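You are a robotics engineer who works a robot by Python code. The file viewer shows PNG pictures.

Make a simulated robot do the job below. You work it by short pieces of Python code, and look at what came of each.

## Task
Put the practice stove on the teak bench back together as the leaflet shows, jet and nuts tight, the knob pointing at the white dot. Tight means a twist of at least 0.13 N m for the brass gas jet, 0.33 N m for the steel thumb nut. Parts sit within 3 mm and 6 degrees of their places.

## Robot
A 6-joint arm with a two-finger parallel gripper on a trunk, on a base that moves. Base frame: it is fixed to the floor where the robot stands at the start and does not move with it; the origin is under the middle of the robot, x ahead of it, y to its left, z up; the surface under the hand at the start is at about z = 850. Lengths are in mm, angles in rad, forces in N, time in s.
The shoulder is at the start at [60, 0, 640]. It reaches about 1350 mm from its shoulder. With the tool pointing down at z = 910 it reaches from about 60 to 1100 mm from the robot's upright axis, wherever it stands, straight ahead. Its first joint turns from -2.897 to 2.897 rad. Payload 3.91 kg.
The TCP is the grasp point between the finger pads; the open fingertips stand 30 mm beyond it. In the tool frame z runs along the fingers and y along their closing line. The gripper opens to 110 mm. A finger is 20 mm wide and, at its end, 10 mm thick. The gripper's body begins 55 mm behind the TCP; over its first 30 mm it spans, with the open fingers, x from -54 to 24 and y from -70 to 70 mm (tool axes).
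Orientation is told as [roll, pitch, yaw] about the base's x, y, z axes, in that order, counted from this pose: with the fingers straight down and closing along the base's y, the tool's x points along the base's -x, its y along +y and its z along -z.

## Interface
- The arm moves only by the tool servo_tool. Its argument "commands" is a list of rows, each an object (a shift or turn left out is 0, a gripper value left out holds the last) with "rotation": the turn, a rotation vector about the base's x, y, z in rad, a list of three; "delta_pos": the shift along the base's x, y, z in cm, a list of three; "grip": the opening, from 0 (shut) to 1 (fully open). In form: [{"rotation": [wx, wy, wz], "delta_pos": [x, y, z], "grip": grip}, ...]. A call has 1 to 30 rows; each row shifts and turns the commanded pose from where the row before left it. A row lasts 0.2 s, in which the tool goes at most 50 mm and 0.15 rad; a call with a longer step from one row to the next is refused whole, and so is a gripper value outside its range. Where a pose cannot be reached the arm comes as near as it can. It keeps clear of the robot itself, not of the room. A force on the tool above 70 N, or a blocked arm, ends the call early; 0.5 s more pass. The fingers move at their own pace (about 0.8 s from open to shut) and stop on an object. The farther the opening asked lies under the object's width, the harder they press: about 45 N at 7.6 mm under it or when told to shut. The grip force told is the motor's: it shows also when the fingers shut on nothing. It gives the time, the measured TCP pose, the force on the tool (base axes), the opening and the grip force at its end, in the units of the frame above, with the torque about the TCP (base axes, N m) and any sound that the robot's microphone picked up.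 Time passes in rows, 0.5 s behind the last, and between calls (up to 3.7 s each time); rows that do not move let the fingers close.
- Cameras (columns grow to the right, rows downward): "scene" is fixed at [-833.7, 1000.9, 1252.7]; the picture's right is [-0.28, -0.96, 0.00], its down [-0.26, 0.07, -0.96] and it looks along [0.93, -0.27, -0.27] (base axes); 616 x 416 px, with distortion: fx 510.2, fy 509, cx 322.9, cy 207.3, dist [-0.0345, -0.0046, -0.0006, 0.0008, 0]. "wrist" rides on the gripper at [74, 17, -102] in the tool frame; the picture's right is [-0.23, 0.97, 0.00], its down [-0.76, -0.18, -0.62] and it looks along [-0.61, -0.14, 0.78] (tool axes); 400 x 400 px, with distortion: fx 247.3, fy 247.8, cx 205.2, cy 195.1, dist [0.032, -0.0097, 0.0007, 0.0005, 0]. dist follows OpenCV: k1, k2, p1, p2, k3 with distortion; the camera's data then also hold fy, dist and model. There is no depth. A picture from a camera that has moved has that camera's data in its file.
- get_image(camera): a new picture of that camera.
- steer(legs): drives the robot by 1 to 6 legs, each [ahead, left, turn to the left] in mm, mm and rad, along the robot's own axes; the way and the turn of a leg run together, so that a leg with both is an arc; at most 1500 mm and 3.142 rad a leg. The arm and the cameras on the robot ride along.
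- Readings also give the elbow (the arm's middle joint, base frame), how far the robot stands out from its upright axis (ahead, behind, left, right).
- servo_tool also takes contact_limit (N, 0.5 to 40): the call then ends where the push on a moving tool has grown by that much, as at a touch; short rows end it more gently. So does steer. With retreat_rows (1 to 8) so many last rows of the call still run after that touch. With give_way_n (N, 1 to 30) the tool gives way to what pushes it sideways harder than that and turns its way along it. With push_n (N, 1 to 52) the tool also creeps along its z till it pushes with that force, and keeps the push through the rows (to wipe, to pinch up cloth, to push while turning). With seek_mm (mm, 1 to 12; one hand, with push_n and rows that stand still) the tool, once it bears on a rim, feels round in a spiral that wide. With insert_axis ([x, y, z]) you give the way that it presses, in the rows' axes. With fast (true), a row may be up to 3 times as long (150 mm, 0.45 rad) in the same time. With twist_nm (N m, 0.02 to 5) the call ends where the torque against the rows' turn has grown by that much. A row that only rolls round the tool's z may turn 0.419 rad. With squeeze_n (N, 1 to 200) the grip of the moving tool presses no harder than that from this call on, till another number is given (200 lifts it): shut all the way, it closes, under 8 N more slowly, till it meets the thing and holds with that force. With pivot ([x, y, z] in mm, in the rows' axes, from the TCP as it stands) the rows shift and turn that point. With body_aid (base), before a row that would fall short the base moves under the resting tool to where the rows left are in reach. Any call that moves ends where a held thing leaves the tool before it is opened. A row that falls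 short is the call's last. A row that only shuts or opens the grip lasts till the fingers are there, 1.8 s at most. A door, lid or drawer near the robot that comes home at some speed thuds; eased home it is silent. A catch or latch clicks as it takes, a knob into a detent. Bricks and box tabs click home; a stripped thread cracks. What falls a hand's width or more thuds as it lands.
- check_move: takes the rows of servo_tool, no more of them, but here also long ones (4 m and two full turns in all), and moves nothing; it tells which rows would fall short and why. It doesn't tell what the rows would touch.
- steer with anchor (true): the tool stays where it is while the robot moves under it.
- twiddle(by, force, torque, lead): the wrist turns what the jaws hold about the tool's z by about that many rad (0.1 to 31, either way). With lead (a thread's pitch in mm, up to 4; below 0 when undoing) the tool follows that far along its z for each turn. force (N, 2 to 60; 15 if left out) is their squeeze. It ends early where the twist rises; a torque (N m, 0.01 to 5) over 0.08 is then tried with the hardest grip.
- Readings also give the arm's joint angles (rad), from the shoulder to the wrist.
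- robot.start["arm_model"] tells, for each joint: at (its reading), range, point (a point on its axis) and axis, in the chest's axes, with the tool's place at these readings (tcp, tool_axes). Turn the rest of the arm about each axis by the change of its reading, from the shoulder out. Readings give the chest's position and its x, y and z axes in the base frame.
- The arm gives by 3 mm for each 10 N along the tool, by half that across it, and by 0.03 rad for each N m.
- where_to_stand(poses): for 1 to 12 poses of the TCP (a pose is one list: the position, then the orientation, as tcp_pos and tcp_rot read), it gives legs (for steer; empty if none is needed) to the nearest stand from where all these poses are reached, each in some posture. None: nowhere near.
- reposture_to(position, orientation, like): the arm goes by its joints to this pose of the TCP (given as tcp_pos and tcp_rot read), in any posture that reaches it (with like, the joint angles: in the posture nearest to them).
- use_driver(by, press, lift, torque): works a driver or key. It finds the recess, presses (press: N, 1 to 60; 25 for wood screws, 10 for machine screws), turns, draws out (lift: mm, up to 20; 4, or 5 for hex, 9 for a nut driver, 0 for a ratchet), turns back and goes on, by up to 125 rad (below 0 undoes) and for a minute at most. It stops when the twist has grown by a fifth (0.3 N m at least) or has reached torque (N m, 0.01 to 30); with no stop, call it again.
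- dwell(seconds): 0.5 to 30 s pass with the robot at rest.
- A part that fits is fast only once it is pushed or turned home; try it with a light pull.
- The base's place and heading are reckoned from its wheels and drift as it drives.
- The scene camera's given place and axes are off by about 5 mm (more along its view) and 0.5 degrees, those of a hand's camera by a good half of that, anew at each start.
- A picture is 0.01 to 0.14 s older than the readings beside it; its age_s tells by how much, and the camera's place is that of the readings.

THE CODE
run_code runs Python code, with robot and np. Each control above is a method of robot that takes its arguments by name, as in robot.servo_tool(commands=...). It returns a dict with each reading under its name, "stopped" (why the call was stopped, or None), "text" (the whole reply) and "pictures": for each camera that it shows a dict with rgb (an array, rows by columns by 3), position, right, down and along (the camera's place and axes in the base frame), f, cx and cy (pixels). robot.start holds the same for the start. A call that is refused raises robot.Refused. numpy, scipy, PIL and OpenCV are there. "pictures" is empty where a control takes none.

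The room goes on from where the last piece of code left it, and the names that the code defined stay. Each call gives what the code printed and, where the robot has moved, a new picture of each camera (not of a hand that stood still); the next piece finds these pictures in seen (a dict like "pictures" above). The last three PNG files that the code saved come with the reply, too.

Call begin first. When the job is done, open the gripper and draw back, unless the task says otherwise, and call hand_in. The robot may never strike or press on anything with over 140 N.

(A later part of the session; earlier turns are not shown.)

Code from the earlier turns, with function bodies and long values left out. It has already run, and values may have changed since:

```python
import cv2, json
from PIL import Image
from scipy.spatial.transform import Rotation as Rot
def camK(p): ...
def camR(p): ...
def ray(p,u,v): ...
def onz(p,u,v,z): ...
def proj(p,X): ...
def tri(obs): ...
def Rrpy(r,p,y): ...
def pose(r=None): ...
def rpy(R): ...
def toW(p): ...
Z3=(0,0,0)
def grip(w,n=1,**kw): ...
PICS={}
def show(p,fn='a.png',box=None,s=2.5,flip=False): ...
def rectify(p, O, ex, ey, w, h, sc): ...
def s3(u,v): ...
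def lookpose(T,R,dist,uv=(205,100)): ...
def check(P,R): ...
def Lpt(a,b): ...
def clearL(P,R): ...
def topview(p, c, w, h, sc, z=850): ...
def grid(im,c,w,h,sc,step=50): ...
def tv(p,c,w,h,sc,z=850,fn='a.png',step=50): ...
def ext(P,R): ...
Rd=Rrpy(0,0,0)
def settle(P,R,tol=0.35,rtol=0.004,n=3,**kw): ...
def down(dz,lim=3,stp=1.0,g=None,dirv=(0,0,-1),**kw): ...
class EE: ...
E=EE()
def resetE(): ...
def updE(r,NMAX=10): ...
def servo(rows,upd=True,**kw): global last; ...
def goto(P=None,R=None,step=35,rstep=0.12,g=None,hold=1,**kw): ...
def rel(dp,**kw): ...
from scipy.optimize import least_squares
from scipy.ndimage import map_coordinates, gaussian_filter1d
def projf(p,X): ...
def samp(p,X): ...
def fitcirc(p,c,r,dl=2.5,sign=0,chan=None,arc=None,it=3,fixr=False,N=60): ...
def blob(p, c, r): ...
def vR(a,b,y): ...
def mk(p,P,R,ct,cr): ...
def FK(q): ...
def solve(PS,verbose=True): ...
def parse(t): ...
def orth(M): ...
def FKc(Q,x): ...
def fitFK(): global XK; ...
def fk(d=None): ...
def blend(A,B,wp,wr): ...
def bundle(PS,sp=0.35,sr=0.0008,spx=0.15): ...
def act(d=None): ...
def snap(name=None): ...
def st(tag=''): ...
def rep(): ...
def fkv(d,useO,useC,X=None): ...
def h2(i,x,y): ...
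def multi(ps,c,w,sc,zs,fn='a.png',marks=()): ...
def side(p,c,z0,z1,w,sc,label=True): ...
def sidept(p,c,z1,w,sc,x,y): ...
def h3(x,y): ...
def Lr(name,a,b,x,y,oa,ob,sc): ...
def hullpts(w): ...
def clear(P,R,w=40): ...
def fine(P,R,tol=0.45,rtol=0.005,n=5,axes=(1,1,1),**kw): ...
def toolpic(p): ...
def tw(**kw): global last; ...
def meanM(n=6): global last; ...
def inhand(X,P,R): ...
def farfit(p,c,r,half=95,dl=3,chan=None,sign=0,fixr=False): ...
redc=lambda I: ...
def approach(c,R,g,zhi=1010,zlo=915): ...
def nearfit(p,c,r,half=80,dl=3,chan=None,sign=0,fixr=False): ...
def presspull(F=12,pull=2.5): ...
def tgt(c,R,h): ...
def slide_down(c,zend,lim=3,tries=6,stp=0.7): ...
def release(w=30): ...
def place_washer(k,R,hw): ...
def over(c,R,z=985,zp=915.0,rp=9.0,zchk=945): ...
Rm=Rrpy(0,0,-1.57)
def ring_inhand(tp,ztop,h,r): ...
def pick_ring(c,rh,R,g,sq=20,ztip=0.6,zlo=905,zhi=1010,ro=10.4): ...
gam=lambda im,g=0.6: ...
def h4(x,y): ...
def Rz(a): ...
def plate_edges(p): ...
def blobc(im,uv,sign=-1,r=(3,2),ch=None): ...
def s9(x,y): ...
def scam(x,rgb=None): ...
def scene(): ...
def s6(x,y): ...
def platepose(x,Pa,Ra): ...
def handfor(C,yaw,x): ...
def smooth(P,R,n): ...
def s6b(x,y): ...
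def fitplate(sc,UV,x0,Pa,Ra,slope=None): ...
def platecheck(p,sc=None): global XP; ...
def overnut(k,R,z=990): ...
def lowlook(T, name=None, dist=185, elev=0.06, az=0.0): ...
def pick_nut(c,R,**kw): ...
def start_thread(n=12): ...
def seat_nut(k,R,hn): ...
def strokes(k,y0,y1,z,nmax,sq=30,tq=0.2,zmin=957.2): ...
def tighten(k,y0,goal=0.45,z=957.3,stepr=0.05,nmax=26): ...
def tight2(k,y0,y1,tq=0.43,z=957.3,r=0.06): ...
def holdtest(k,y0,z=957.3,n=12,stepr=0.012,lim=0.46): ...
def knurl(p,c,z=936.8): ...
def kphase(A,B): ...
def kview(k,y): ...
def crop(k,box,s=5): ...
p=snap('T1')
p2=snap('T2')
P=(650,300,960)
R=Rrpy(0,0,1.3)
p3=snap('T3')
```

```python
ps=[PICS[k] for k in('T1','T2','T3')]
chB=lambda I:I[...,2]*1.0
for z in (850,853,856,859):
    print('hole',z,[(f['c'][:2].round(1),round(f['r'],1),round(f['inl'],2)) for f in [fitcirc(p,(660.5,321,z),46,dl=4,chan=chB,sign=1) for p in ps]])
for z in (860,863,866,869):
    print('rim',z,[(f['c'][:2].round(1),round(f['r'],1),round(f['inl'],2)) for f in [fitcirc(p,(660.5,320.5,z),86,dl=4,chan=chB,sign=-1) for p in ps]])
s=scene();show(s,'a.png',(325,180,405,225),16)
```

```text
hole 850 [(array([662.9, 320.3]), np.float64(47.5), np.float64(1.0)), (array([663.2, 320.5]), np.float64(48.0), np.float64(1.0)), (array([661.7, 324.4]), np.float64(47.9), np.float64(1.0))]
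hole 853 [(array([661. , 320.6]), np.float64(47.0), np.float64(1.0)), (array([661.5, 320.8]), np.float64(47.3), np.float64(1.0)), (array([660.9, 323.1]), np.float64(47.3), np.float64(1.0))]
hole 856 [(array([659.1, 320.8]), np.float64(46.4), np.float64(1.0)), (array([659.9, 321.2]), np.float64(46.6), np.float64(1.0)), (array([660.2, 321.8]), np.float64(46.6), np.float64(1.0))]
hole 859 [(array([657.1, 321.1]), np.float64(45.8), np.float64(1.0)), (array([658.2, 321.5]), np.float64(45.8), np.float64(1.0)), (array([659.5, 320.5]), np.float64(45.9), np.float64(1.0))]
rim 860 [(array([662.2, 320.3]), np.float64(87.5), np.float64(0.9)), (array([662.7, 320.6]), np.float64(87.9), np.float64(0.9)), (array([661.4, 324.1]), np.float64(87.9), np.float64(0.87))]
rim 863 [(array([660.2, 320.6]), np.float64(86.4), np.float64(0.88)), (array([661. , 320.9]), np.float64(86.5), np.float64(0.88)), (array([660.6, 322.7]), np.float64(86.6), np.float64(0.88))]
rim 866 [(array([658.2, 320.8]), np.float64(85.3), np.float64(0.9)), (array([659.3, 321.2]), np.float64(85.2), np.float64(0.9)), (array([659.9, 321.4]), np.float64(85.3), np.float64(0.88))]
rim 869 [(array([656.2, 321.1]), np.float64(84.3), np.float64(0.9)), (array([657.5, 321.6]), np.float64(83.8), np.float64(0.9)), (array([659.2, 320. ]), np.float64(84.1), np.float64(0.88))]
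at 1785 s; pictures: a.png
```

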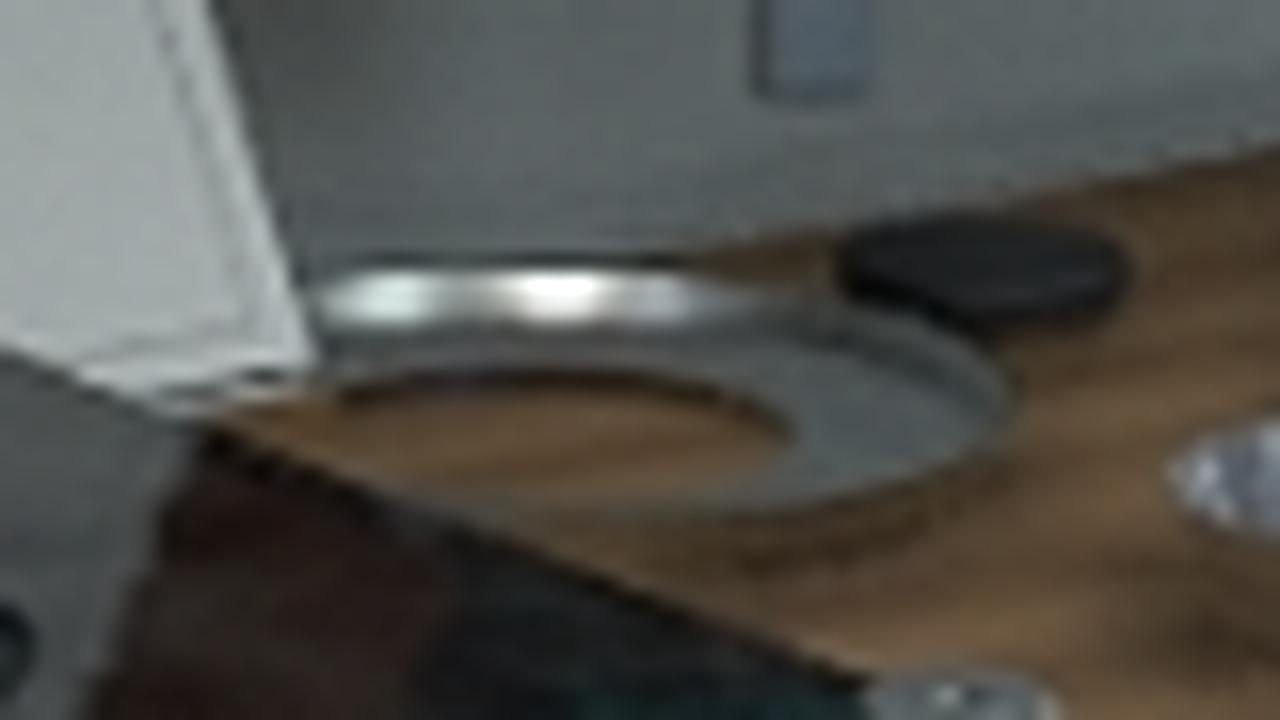

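```python
CT_=np.array([659.7,321.3])
Rt=vR(0,0.08,-1.57)
P=np.array([CT_[0]-64.0,CT_[1],883.0])
print(ext(P,Rt),clear(P,Rt,52),check(P,Rt))
goto((600,280,1000),None)
goto((560,260,1010),Rd);goto((560,290,1010),Rt,g=52);st()
goto((P[0],P[1],960),Rt);goto((P[0],P[1],915),Rt,hold=2);print(fine((P[0],P[1],910),Rt));st()
p=snap('T4');show(p,'a.png',None,2.5,True)
f=fitcirc(p,(659.7,321.3,856),46.5,dl=3,chan=chB,sign=1);print(f['c'],f['r'],f['inl'])
f=fitcirc(p,(659.7,321.3,865.5),85.5,dl=3,chan=chB,sign=-1);print(f['c'],f['r'],f['inl'])
```

```text
(array([530., 214., 916.]), array([ 672.,  421., 1026.])) {'leaf': 999.0, 'wall': 85.7, 'bodyz': 915.7} every row is in reach
 E [ 560.  290. 1010.] | act [ 558.56  289.73 1010.37] [-0.079 -0.002 -1.571] F [ 0.2 -0.4 -0.3] M [ 0.04 -0.04  0.  ] w 52.4 gf 0.0 j7 1.232 []
[-0.34 -0.94  0.64]
 E [597.2 321.5 909.1] | act [595.36 320.36 910.64] [-0.081 -0.001 -1.569] F [ 0.7 -0.1  0.1] M [-0.02  0.04  0.  ] w 52.4 gf 0.0 j7 1.29 []
[659.224 320.905 856.   ] 46.762307191473816 0.8833333333333333
[658.991 321.209 865.5  ] 85.51160620536531 0.5
at 1797 s; pictures: scene, wrist, a.png
```

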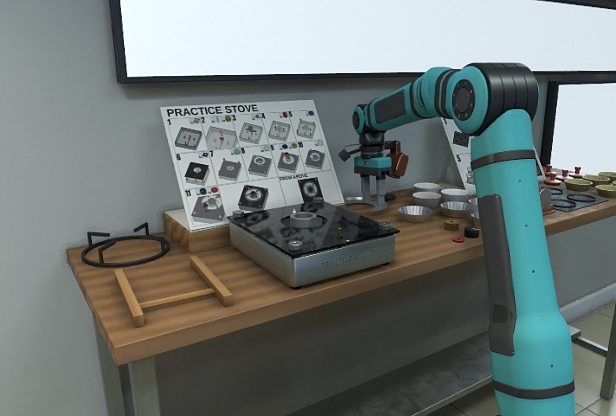

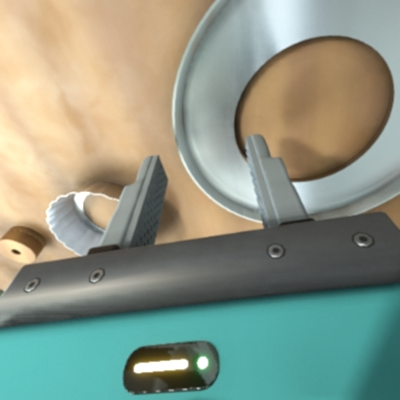

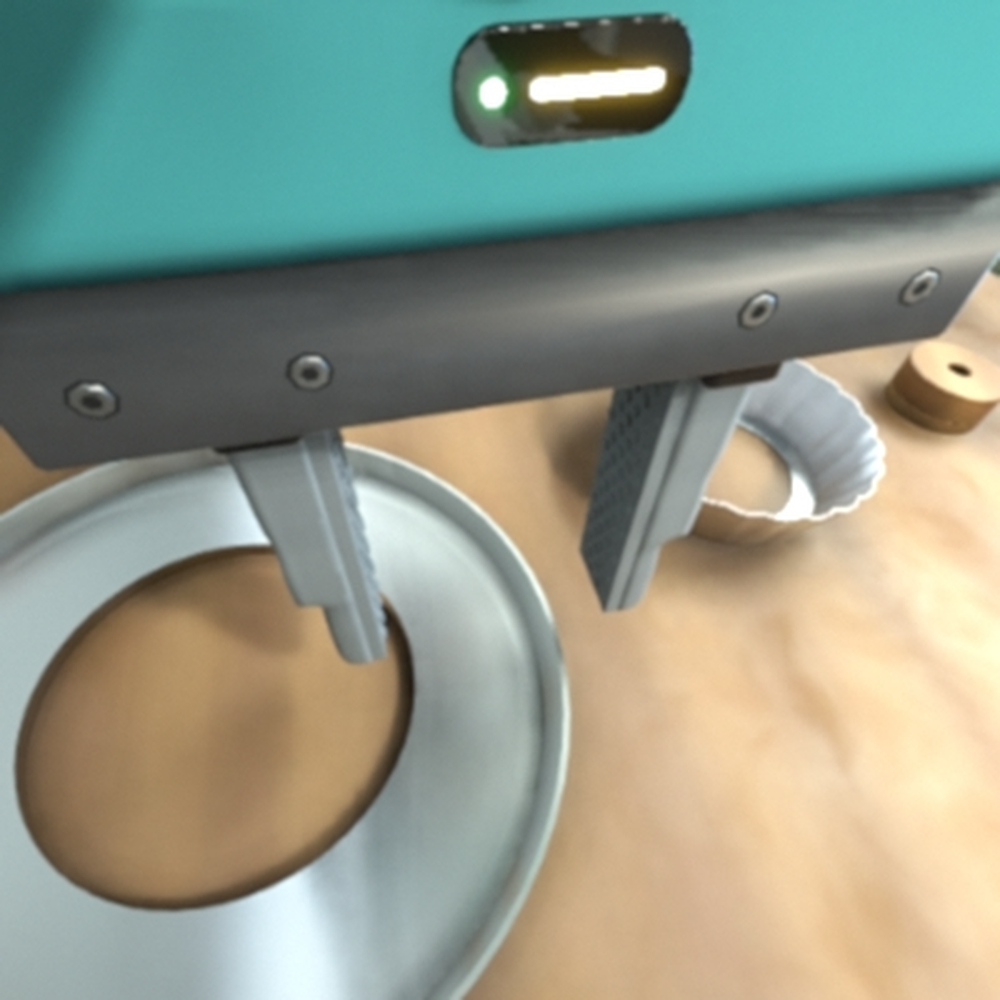

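```python
P=np.array([659.3-64.0,321.1,883.0])
goto((P[0]+1.2,P[1]+0.5,892),Rt,step=6,contact_limit=4);print(fine((P[0],P[1],890),Rt,axes=(1,1,0.3)));st()
down(11,lim=2.5,stp=0.6);st('touch');zt=act()[0][2]
p=snap('T5');show(p,'a.png',None,2.5,True)
```

```text
[0.58 0.45 0.65]
 E [597.  321.5 890.3] | act [595.88 321.55 890.65] [-0.081 -0.001 -1.569] F [0.5 1.  0.3] M [ 0.03 -0.   -0.01] w 52.4 gf 0.0 j7 1.292 []
touch E [597.  321.5 881.5] | act [596.09 320.66 883.72] [-0.079 -0.    -1.569] F [-1.6  1.3  1.1] M [ 0.03 -0.02  0.01] w 52.2 gf 0.1 j7 1.29 ["stopped in row 15: the force on the tool changed by as much as was asked; the commanded pose now lies on the row's line, as far along as the tool got"]
at 1804 s; pictures: scene, wrist, a.png
```

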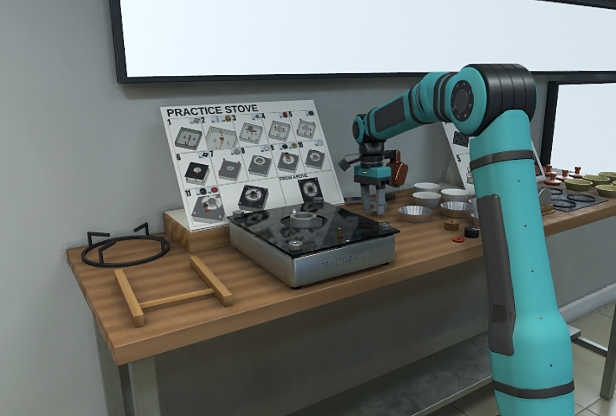

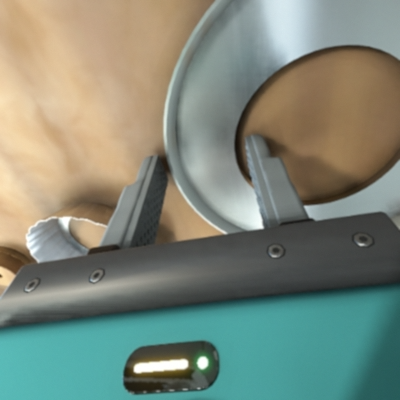

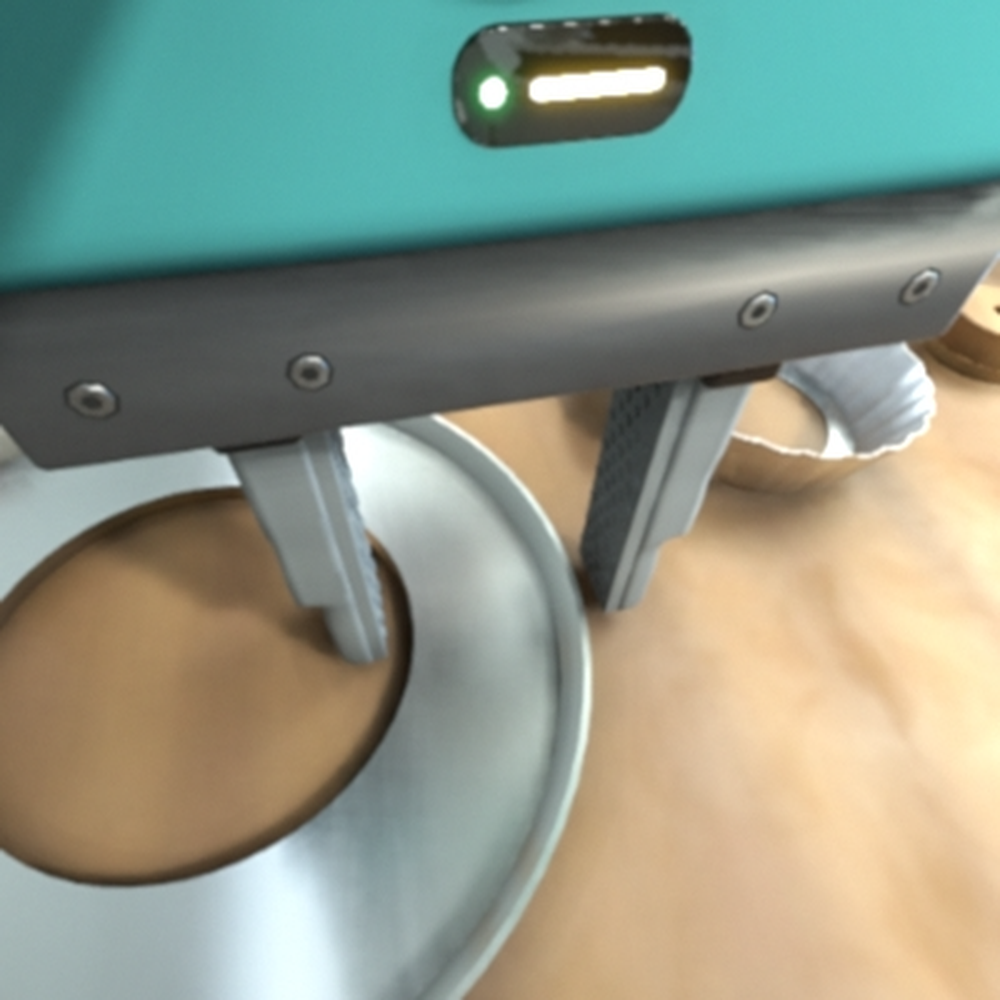

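```python
grip(0,squeeze_n=25);st('grip');p=snap('T6')
def fittray(p,c0,n0=(0,0),verbose=True):
    # fit the pose (centre of hole top edge, tilt) of the tray from the hole and rim edges
    x=np.array([c0[0],c0[1],c0[2],n0[0],n0[1]],float)
    a=np.linspace(0,2*np.pi,120,endpoint=False);U=np.stack([np.cos(a),np.sin(a),0*a],-1)
    for dl in(5,3,2,1.5):
        Rr=Rot.from_rotvec([x[3],x[4],0]).as_matrix();obs=[]
        for r,h,sg in((46.6,0,1),(85.5,9.5,-1)):
            t=np.arange(r-dl,r+dl,0.1)
            X=x[:3]+((U[:,None,:]*t[None,:,None])+[0,0,h])@Rr.T
            I,uv=samp(p,X);G=sg*np.gradient(gaussian_filter1d(I[...,2]*1.0,2,axis=1),axis=1)
            j=G.argmax(1);uvj=uv[np.arange(len(a)),j]
            ok=(j>0)&(j<len(t)-1)&(uvj[:,0]>2)&(uvj[:,0]<397)&(uvj[:,1]>2)&(uvj[:,1]<258-0.13*uvj[:,0])&(G.max(1)>0.8)
            obs+=[(r,h,ray(p,*q)) for q in uvj[ok]]
        rr=np.array([o[0] for o in obs]);hh=np.array([o[1] for o in obs]);D=np.array([o[2] for o in obs])
        def f(y):
            Rr=Rot.from_rotvec([y[3],y[4],0]).as_matrix();o=Rr.T@(p['position']-y[:3]);d=D@Rr
            Q=o+d*((hh-o[2])/d[:,2])[:,None];return np.hypot(Q[:,0],Q[:,1])-rr
        s=least_squares(f,x,loss='cauchy',f_scale=0.25,x_scale=[1,1,1,.01,.01]);x=s.x
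    e=f(x)
    if verbose: print('tray',x[:3].round(2),'tilt',x[3:].round(3),'n',len(e),'inl',(abs(e)<0.4).sum())
    return x
x5=fittray(PICS['T5'],(659.3,321.1,856));x6=fittray(p,(659.3,321.1,856))
E.load=1.0
smooth(E.P+[0,0,10],E.R,8);st('lift');p=snap('T7');x7=fittray(p,(659.3,321.1,864))
show(p,'a.png',None,2.5,True)
```

```text
grip E [597.  321.5 881.5] | act [595.95 320.14 883.71] [-0.08   0.002 -1.572] F [-1.   0.1  2.4] M [-0.1  -0.32 -0.07] w 40.4 gf 21.8 j7 1.292 ['mean force: [-0.41, 0.09, 0.42]']
tray [660.   321.26 855.78] tilt [ 0.003 -0.009] n 118 inl 111
tray [659.74 320.01 855.46] tilt [ 0.003 -0.007] n 117 inl 105
lift E [597.1 321.5 892.1] | act [596.01 320.5  893.71] [-0.076  0.004 -1.57 ] F [ 0.  -0.2  1. ] M [-0.01 -0.21  0.03] w 39.4 gf 24.4 j7 1.288 ['mean force: [-0.4, 0.44, 1.03]']
tray [659.47 320.46 859.33] tilt [0.005 0.064] n 126 inl 109
at 1807 s; pictures: scene, wrist, a.png
```

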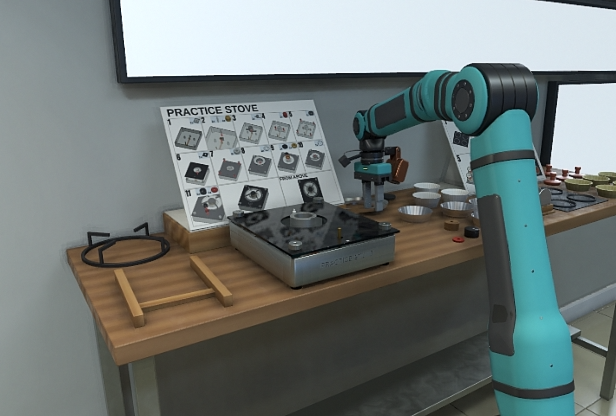

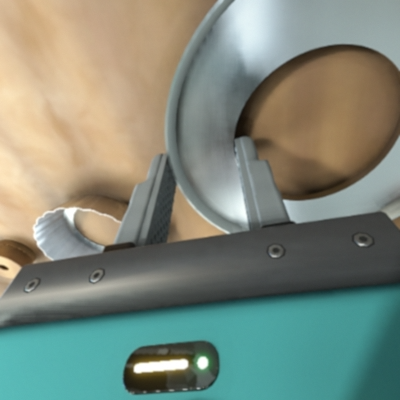

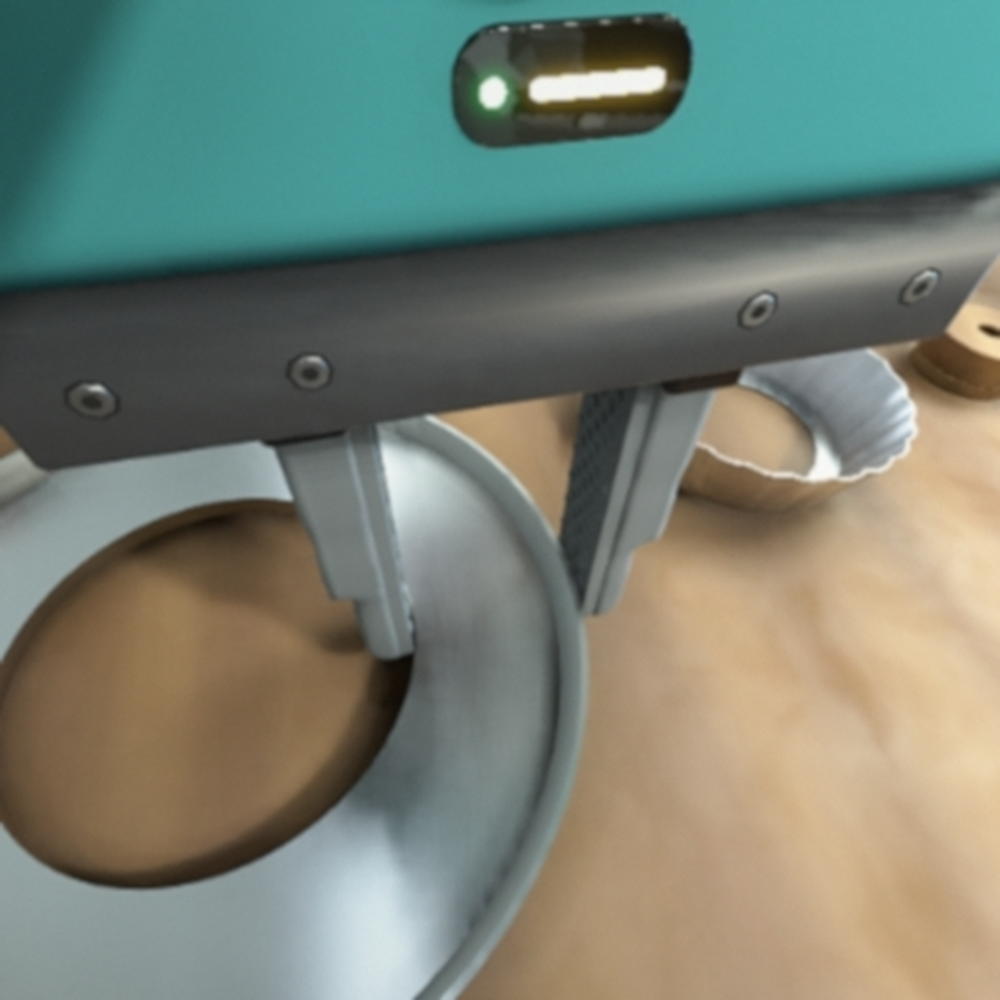

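```python
E.load=0
down(7,lim=4,stp=0.7);st('down')
grip(52);st('open');p=snap('T8');x8=fittray(p,(659.3,321.1,856))
rel((0,0,30),step=10);st()
show(p,'a.png',None,2.5,True)
```

```text
down E [597.1 321.5 890.4] | act [595.21 320.18 891.35] [-0.062  0.004 -1.571] F [-0.8  0.6  0.8] M [ 0.   -0.15 -0.02] w 39.3 gf 24.3 j7 1.286 ["stopped in row 9: the force on the tool changed by as much as was asked; the commanded pose now lies on the row's line, as far along as the tool got"]
open E [597.1 321.5 890.4] | act [594.53 320.55 890.29] [-0.075  0.003 -1.571] F [ 0.2 -0.5  0.4] M [ 0.03 -0.02 -0.02] w 52.4 gf 0.1 j7 1.29 ['mean force: [-0.43, -0.04, 0.25]']
tray [658.38 320.35 855.51] tilt [ 0.003 -0.006] n 126 inl 115
 E [597.  321.3 919.6] | act [594.92 320.11 920.41] [-0.075  0.003 -1.57 ] F [ 0.2 -0.1  0.1] M [ 0.02 -0.01 -0.01] w 52.4 gf 0.1 j7 1.288 []
at 1811 s; pictures: scene, wrist, a.png
```

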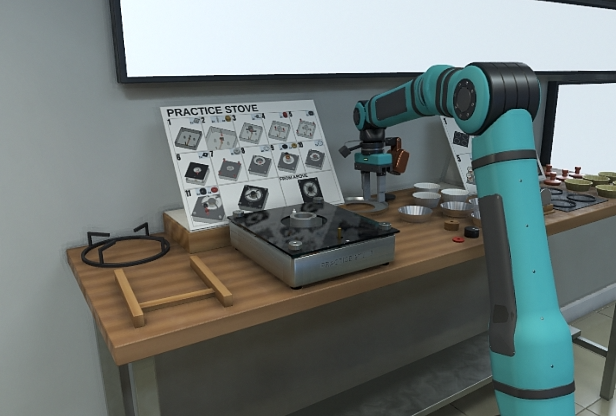

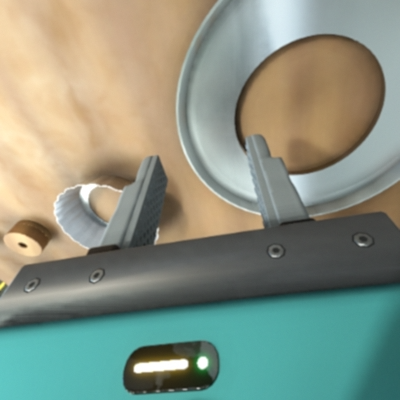

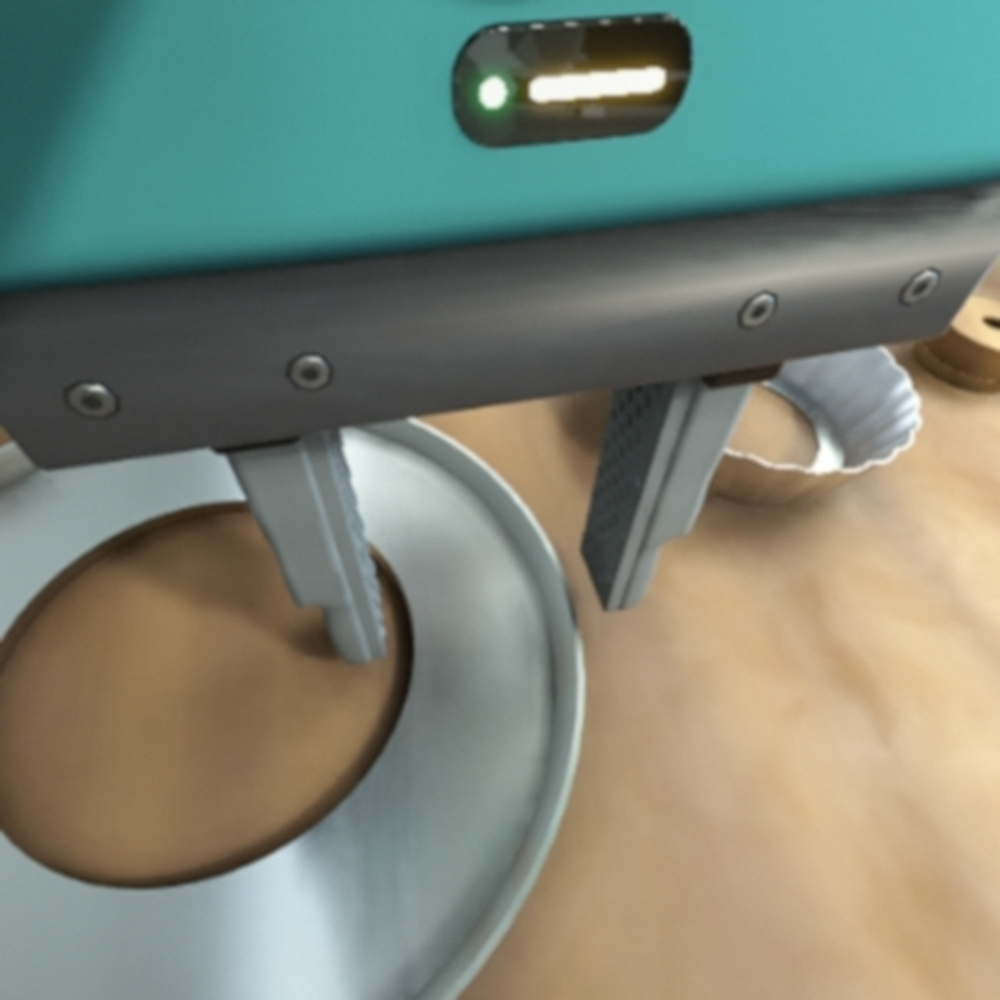

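```python
c=np.array([658.5,320.4]);R=Rm
print(rpy(Rm),ext((c[0],c[1],880),R),clear((c[0],c[1],880),R,72),check((c[0],c[1],880),R))
goto((c[0]+1.5,c[1],915),R,g=60,step=20,hold=2);print(fine((c[0],c[1],905),R))
p=snap('T9');x=fittray(p,(c[0],c[1],856));c=x[:2].copy()
goto((E.P[0],E.P[1],892),R,step=6,contact_limit=4);print(fine((c[0],c[1],890),R,axes=(1,1,0.3)));st()
down(13,lim=2.5,stp=0.6);st('touch');zt=act()[0][2]
p=snap('T10');x=fittray(p,(c[0],c[1],856));show(p,'a.png',None,2.5,True)
```

```text
[ 0.    0.   -1.57] (array([588., 213., 916.]), array([ 729.,  420., 1020.])) {'leaf': 999.0, 'wall': 29.5, 'bodyz': 916.0} every row is in reach
[ 0.61  0.08 -0.85]
tray [659.37 321.23 854.9 ] tilt [-0.001 -0.002] n 170 inl 163
[-0.32  0.34  0.85]
 E [660.4 322.3 889.7] | act [659.05 321.57 890.85] [ 0.     0.002 -1.57 ] F [-0.3  0.5 -0.6] M [-0.01  0.04 -0.04] w 59.4 gf 0.0 j7 1.304 []
touch E [660.4 322.3 880.9] | act [658.6  322.3  881.16] [ 0.002  0.001 -1.57 ] F [ 0.1 -0.1  1. ] M [ 0.03 -0.01  0.02] w 59.6 gf 0.1 j7 1.304 ["stopped in row 19: the force on the tool changed by as much as was asked; the commanded pose now lies on the row's line, as far along as the tool got"]
tray [658.73 321.03 855.44] tilt [-0.007 -0.001] n 165 inl 149
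at 1824 s; pictures: scene, wrist, a.png
```

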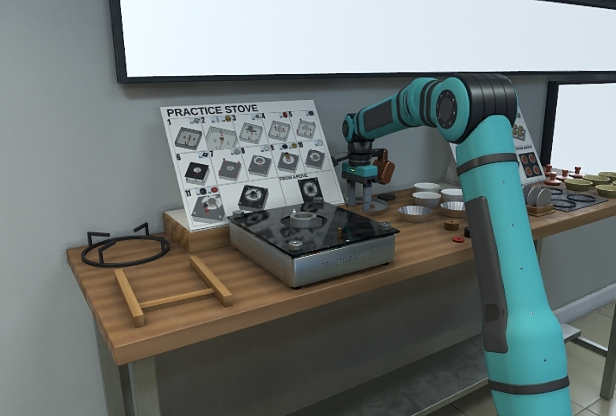

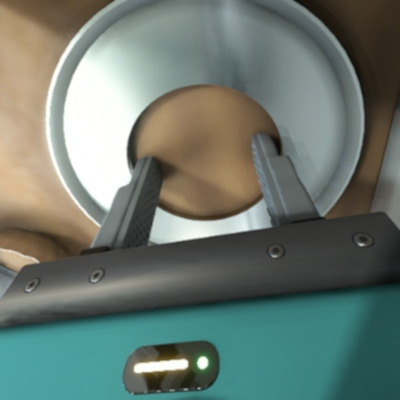

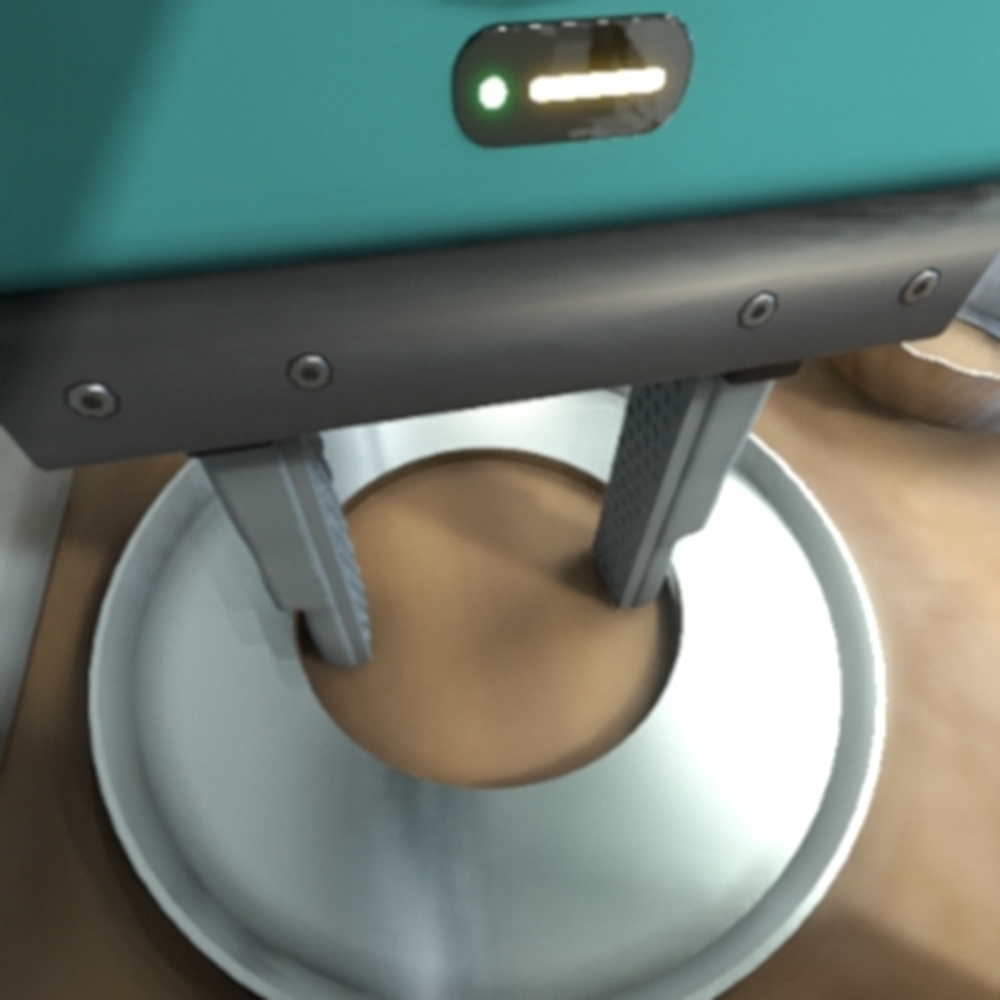

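```python
servo([((0,-0.6,0.3),Z3,None),(Z3,Z3,None)],upd=False)
for w in (66,70,74):
    grip(w,n=3);st('w%d'%w)
p=snap('T11');x=fittray(p,(c[0],c[1],856));show(p,'a.png',None,2.5,True)
```

```text
w66 E [660.4 321.7 881.2] | act [659.64 321.12 881.88] [-0.004 -0.004 -1.57 ] F [ 0.  -0.5 -0.3] M [0.   0.01 0.02] w 66.6 gf 0.1 j7 1.307 ['mean force: [0.15, 0.27, 0.03]']
w70 E [660.4 321.7 881.2] | act [659.7  321.02 880.94] [-0.006 -0.004 -1.569] F [-0.7 -0.2  1.4] M [ 0.02 -0.03 -0.04] w 69.5 gf 0.0 j7 1.306 ['mean force: [-0.53, 0.16, 0.36]']
w74 E [660.4 321.7 881.2] | act [659.76 321.13 880.98] [-0.006 -0.002 -1.569] F [ 0.2  1.2 -0.5] M [-0.02 -0.03  0.  ] w 72.2 gf 0.0 j7 1.306 ['mean force: [-0.08, 0.37, -0.6]']
tray [659.84 320.71 855.06] tilt [-0.005  0.002] n 163 inl 152
at 1827 s; pictures: scene, wrist, a.png
```

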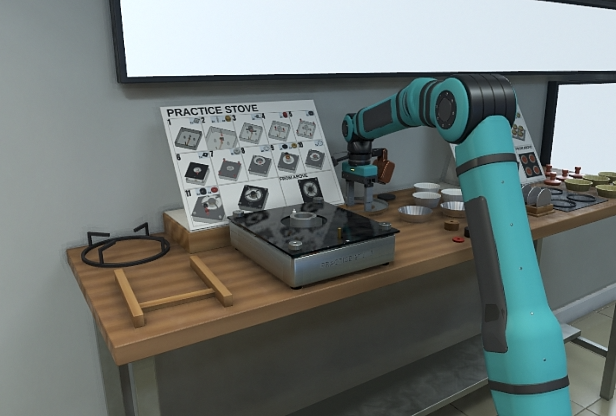

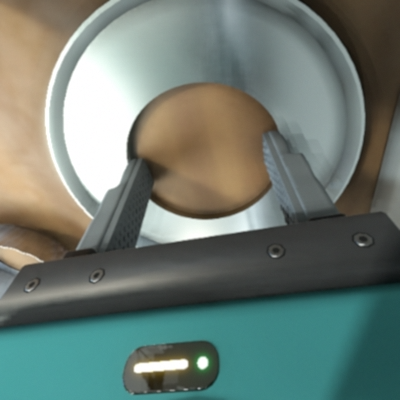

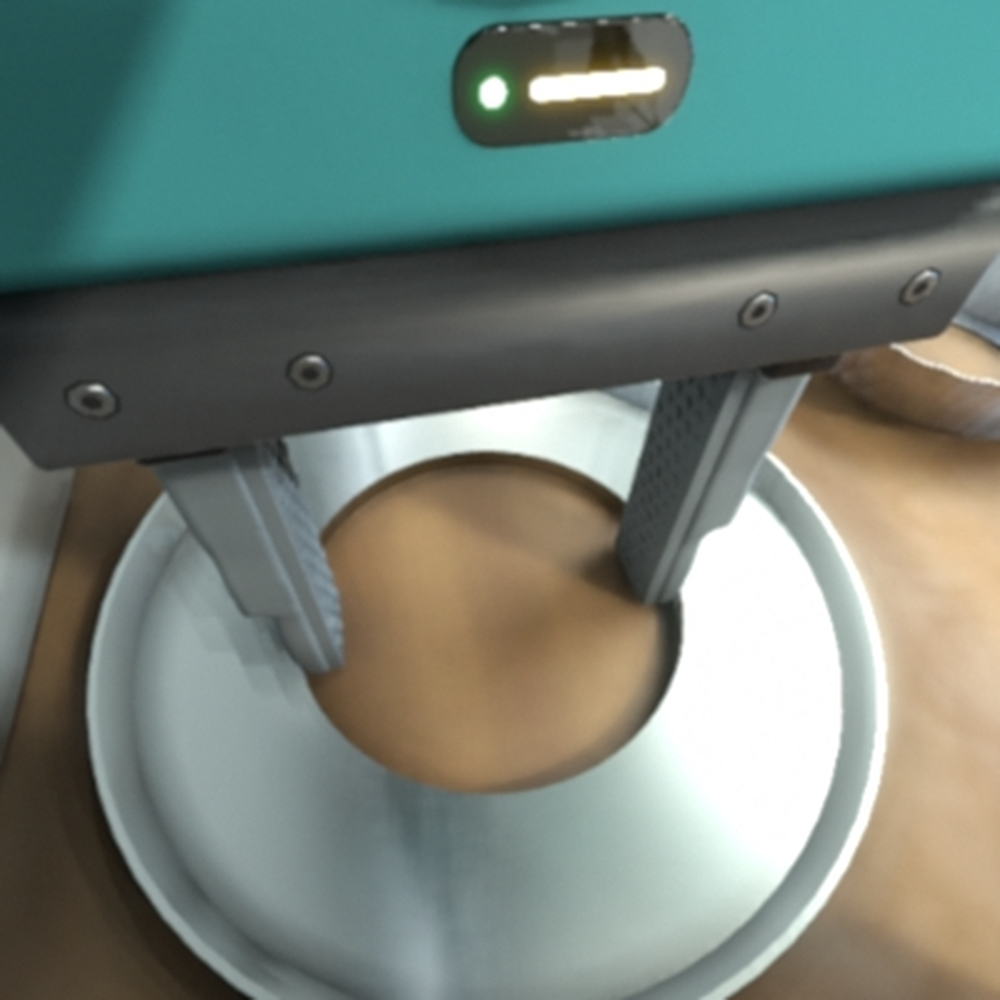

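```python
grip(77.5,n=3);st('w77')
def trayinhand(p,c=(0,0,-25.7)):
    tp=toolpic(p);return fittray(tp,c)
h0=trayinhand(snap())
E.load=1.5
smooth(E.P+[0,0,10],E.R,8);st('lift');h1=trayinhand(snap())
last=robot.dwell(seconds=4);st('dwell');p=snap('T12');h2_=trayinhand(p)
show(p,'a.png',None,2.5,True)
```

```text
w77 E [660.4 321.7 881.2] | act [659.39 321.51 881.69] [-0.002 -0.004 -1.57 ] F [ 0.5  0.  -1.9] M [ 0.01 -0.01  0.  ] w 72.8 gf 0.1 j7 1.306 ['mean force: [0.04, -0.13, -1.3]']
tray [  0.43   0.21 -25.93] tilt [ 0.004 -0.003] n 162 inl 145
lift E [660.4 321.6 890.5] | act [658.54 320.28 891.51] [-0.002 -0.004 -1.57 ] F [-0.2 -0.6 -0.8] M [0.   0.01 0.  ] w 72.8 gf 0.1 j7 1.304 ['mean force: [-0.19, -0.07, -0.97]']
tray [  0.48   0.23 -25.96] tilt [ 0.005 -0.004] n 161 inl 146
dwell E [660.4 321.6 890.5] | act [658.54 320.28 891.51] [-0.002 -0.004 -1.57 ] F [-0.2 -0.9 -1. ] M [ 0.01  0.02 -0.01] w 72.8 gf 0.0 j7 1.304 ['mean force: [0.1, 0.05, -1.24]']
tray [  0.48   0.23 -25.99] tilt [ 0.005 -0.004] n 161 inl 149
at 1839 s; pictures: scene, wrist, a.png
```

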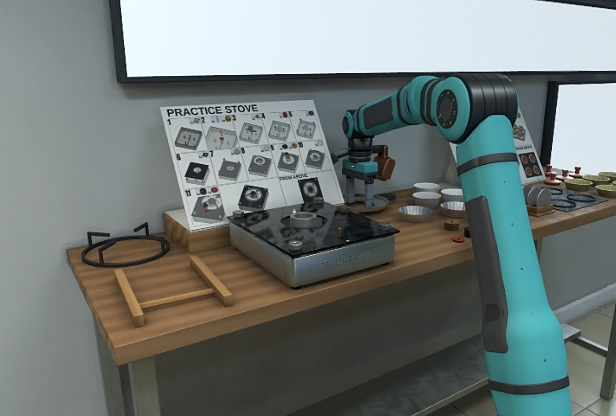

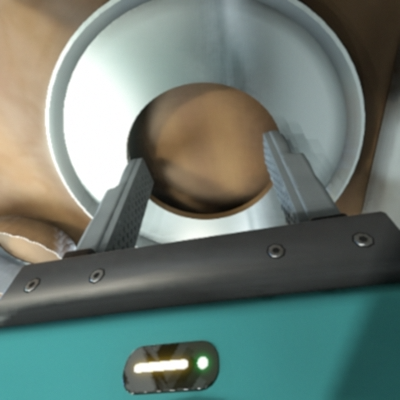

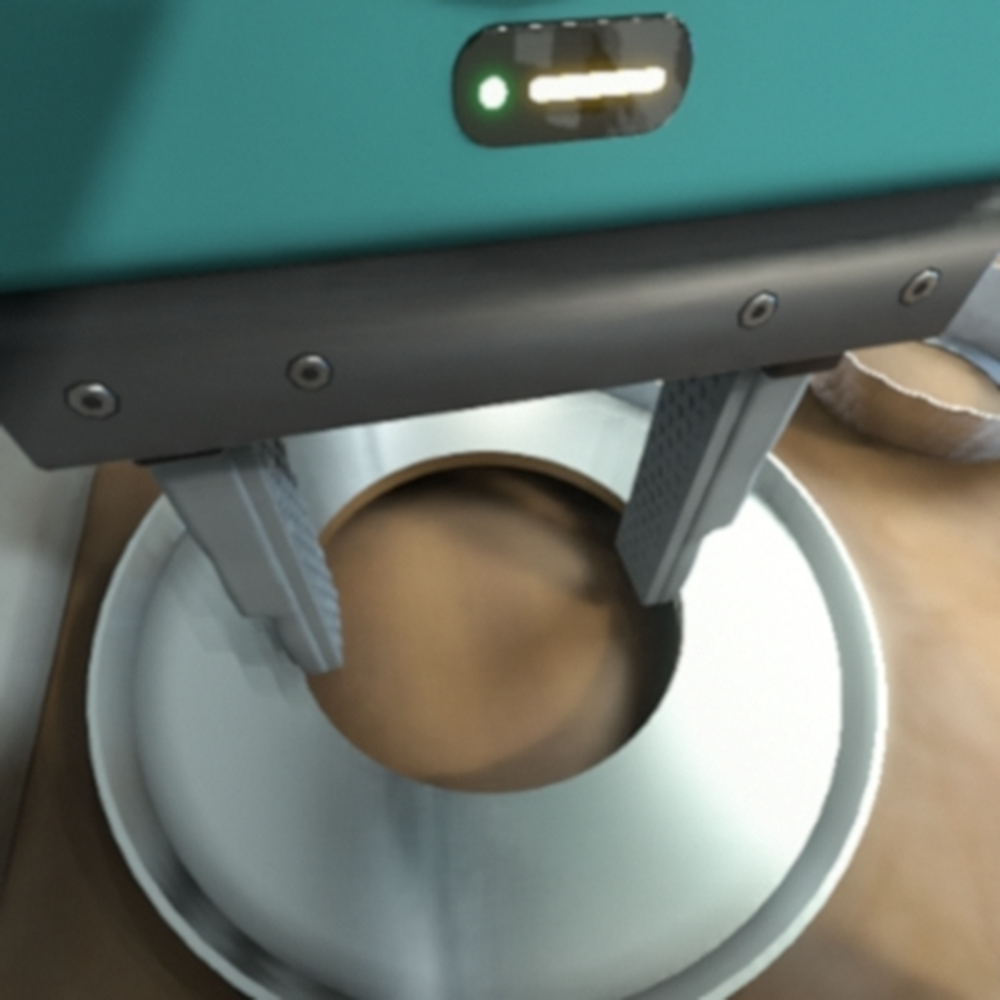

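```python
E.load=1.2
smooth((640,318,950),E.R,14);trayinhand(snap())
smooth((450,330,1000),Rrpy(0,0,-1.1),22);trayinhand(snap());st()
Rs_=Rrpy(0,0,-0.5)
smooth((436.5,645.3,1000),Rs_,28);st();p=snap('T13');h=trayinhand(p)
show(p,'a.png',None,2.5,True)
```

```text
tray [  0.45   0.08 -25.98] tilt [ 0.006 -0.007] n 158 inl 141
tray [  0.33   0.15 -25.99] tilt [ 0.005 -0.012] n 161 inl 128
 E [ 450.   330.  1000.3] | act [ 449.39  329.17 1000.98] [ 0.002  0.005 -1.106] F [-0.1  0.3 -0.9] M [ 0.   -0.02 -0.02] w 72.8 gf 0.1 j7 0.756 ['mean force: [-0.36, -0.24, -1.16]']
 E [ 436.5  645.2 1000. ] | act [ 435.96  643.52 1000.16] [-0.002  0.    -0.5  ] F [-0.2  0.5 -1.1] M [ 0.01  0.01 -0.02] w 72.8 gf 0.0 j7 0.712 ['mean force: [0.16, 0.35, -1.32]']
tray [  0.47   0.14 -25.92] tilt [ 0.009 -0.004] n 163 inl 137
at 1854 s; pictures: scene, wrist, a.png
```

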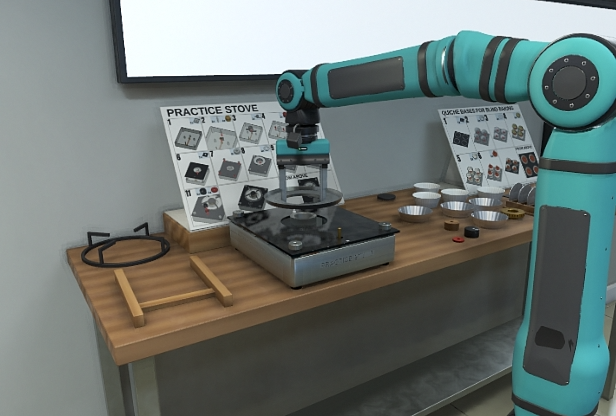

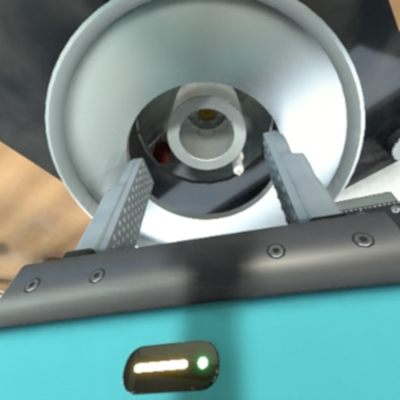

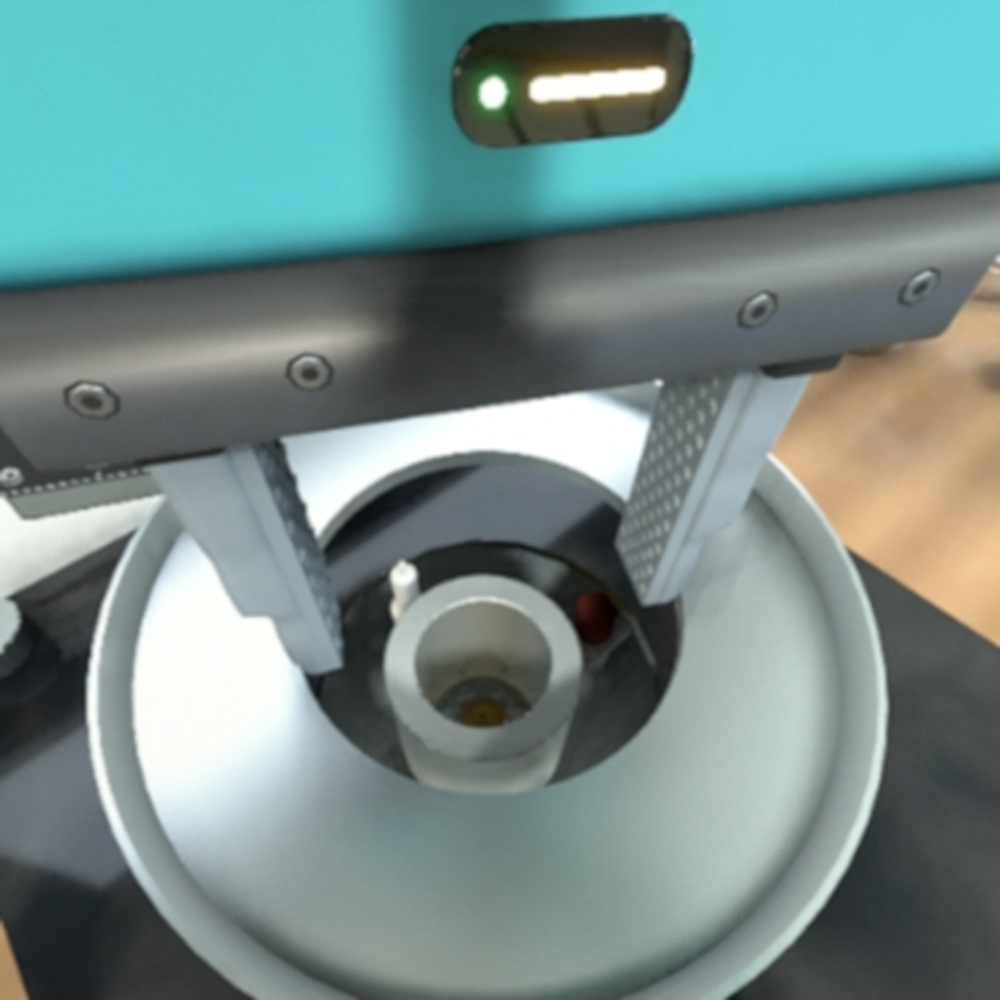

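```python
BC=np.array([436.5,645.3])
def burner(p):
    f=fitcirc(p,(BC[0],BC[1],937.7),19.5,dl=2.5,sign=1);g=farfit(p,(BC[0],BC[1],937.7),28.5,half=90,dl=2.5,sign=-1,fixr=True)
    print('bore',f['c'].round(2),round(f['r'],2),round(f['inl'],2),'outer',g['c'].round(2),round(g['inl'],2));return f['c']
burner(p)
t=tgt(BC,Rs_,h);print(t)
smooth((t[0]+0.5,t[1]+1,980),Rs_,8);print(fine((t[0],t[1],978),Rs_,axes=(1,1,0.3)));p=snap('T14');burner(p)
down(14,lim=2.5,stp=1.0);st();print(fine((t[0],t[1],963),Rs_,axes=(1,1,0.3)));p=snap('T15');burner(p);fittray(p,(BC[0],BC[1],937))
show(p,'a.png',None,2.5,True)
```

```text
bore [436.17 645.32 937.7 ] 19.54 0.97 outer [436.48 644.84 937.7 ] 0.94
[436.019 645.401]
[-0.05 -0.21  0.83]
bore [435.24 645.51 937.7 ] 19.61 1.0 outer [435.45 645.18 937.7 ] 0.94
 E [437.3 645.5 964.5] | act [436.83 645.02 964.78] [ 0.005  0.001 -0.501] F [-0.3 -0.1 -1.6] M [0.   0.01 0.04] w 72.8 gf 0.1 j7 0.712 []
[-0.4  -0.68  0.77]
bore [436.43 645.39 937.7 ] 19.7 0.98 outer [436.68 645.07 937.7 ] 0.94
tray [436.32 644.66 937.82] tilt [ 0.004 -0.012] n 166 inl 147
at 1865 s; pictures: scene, wrist, a.png
```

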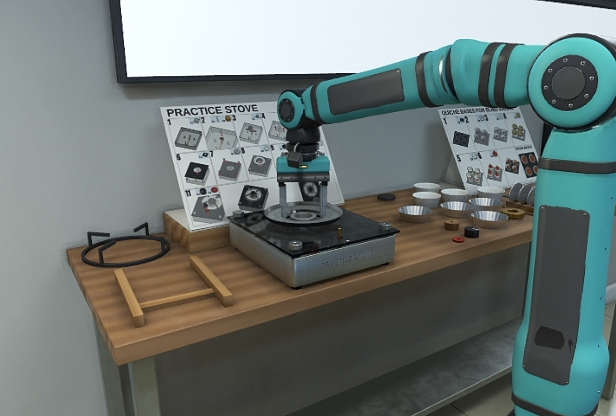

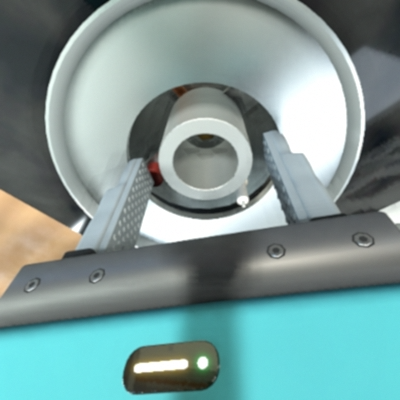

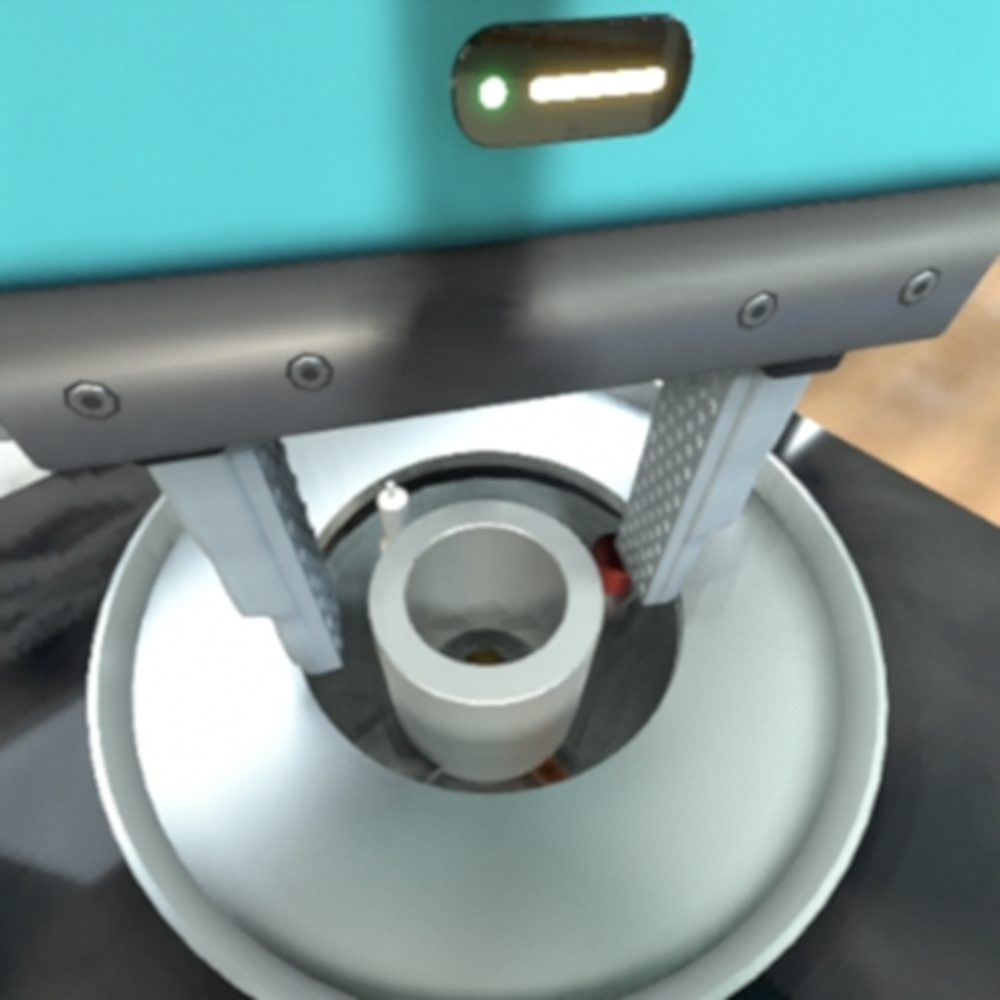

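```python
servo([((0,0.4,0),Z3,None)],upd=False)
down(15,lim=3,stp=0.6,upd=False);st('seat');p=snap('T16');burner(p);fittray(p,(BC[0],BC[1],act()[0][2]-26))
show(p,'a.png',None,2.5,True)
```

```text
seat E [436.8 646.3 957.2] | act [434.76 645.34 956.74] [ 0.01  -0.005 -0.5  ] F [-0.6 -0.3  1.1] M [ 0.09 -0.02  0.02] w 72.8 gf 0.2 j7 0.714 ["stopped in row 17: the force on the tool changed by as much as was asked; the commanded pose now lies on the row's line, as far along as the tool got"]
bore [435.43 645.13 937.7 ] 19.72 1.0 outer [435.61 644.7  937.7 ] 0.97
tray [435.53 645.46 930.78] tilt [ 0.009 -0.014] n 169 inl 140
at 1869 s; pictures: scene, wrist, a.png
```

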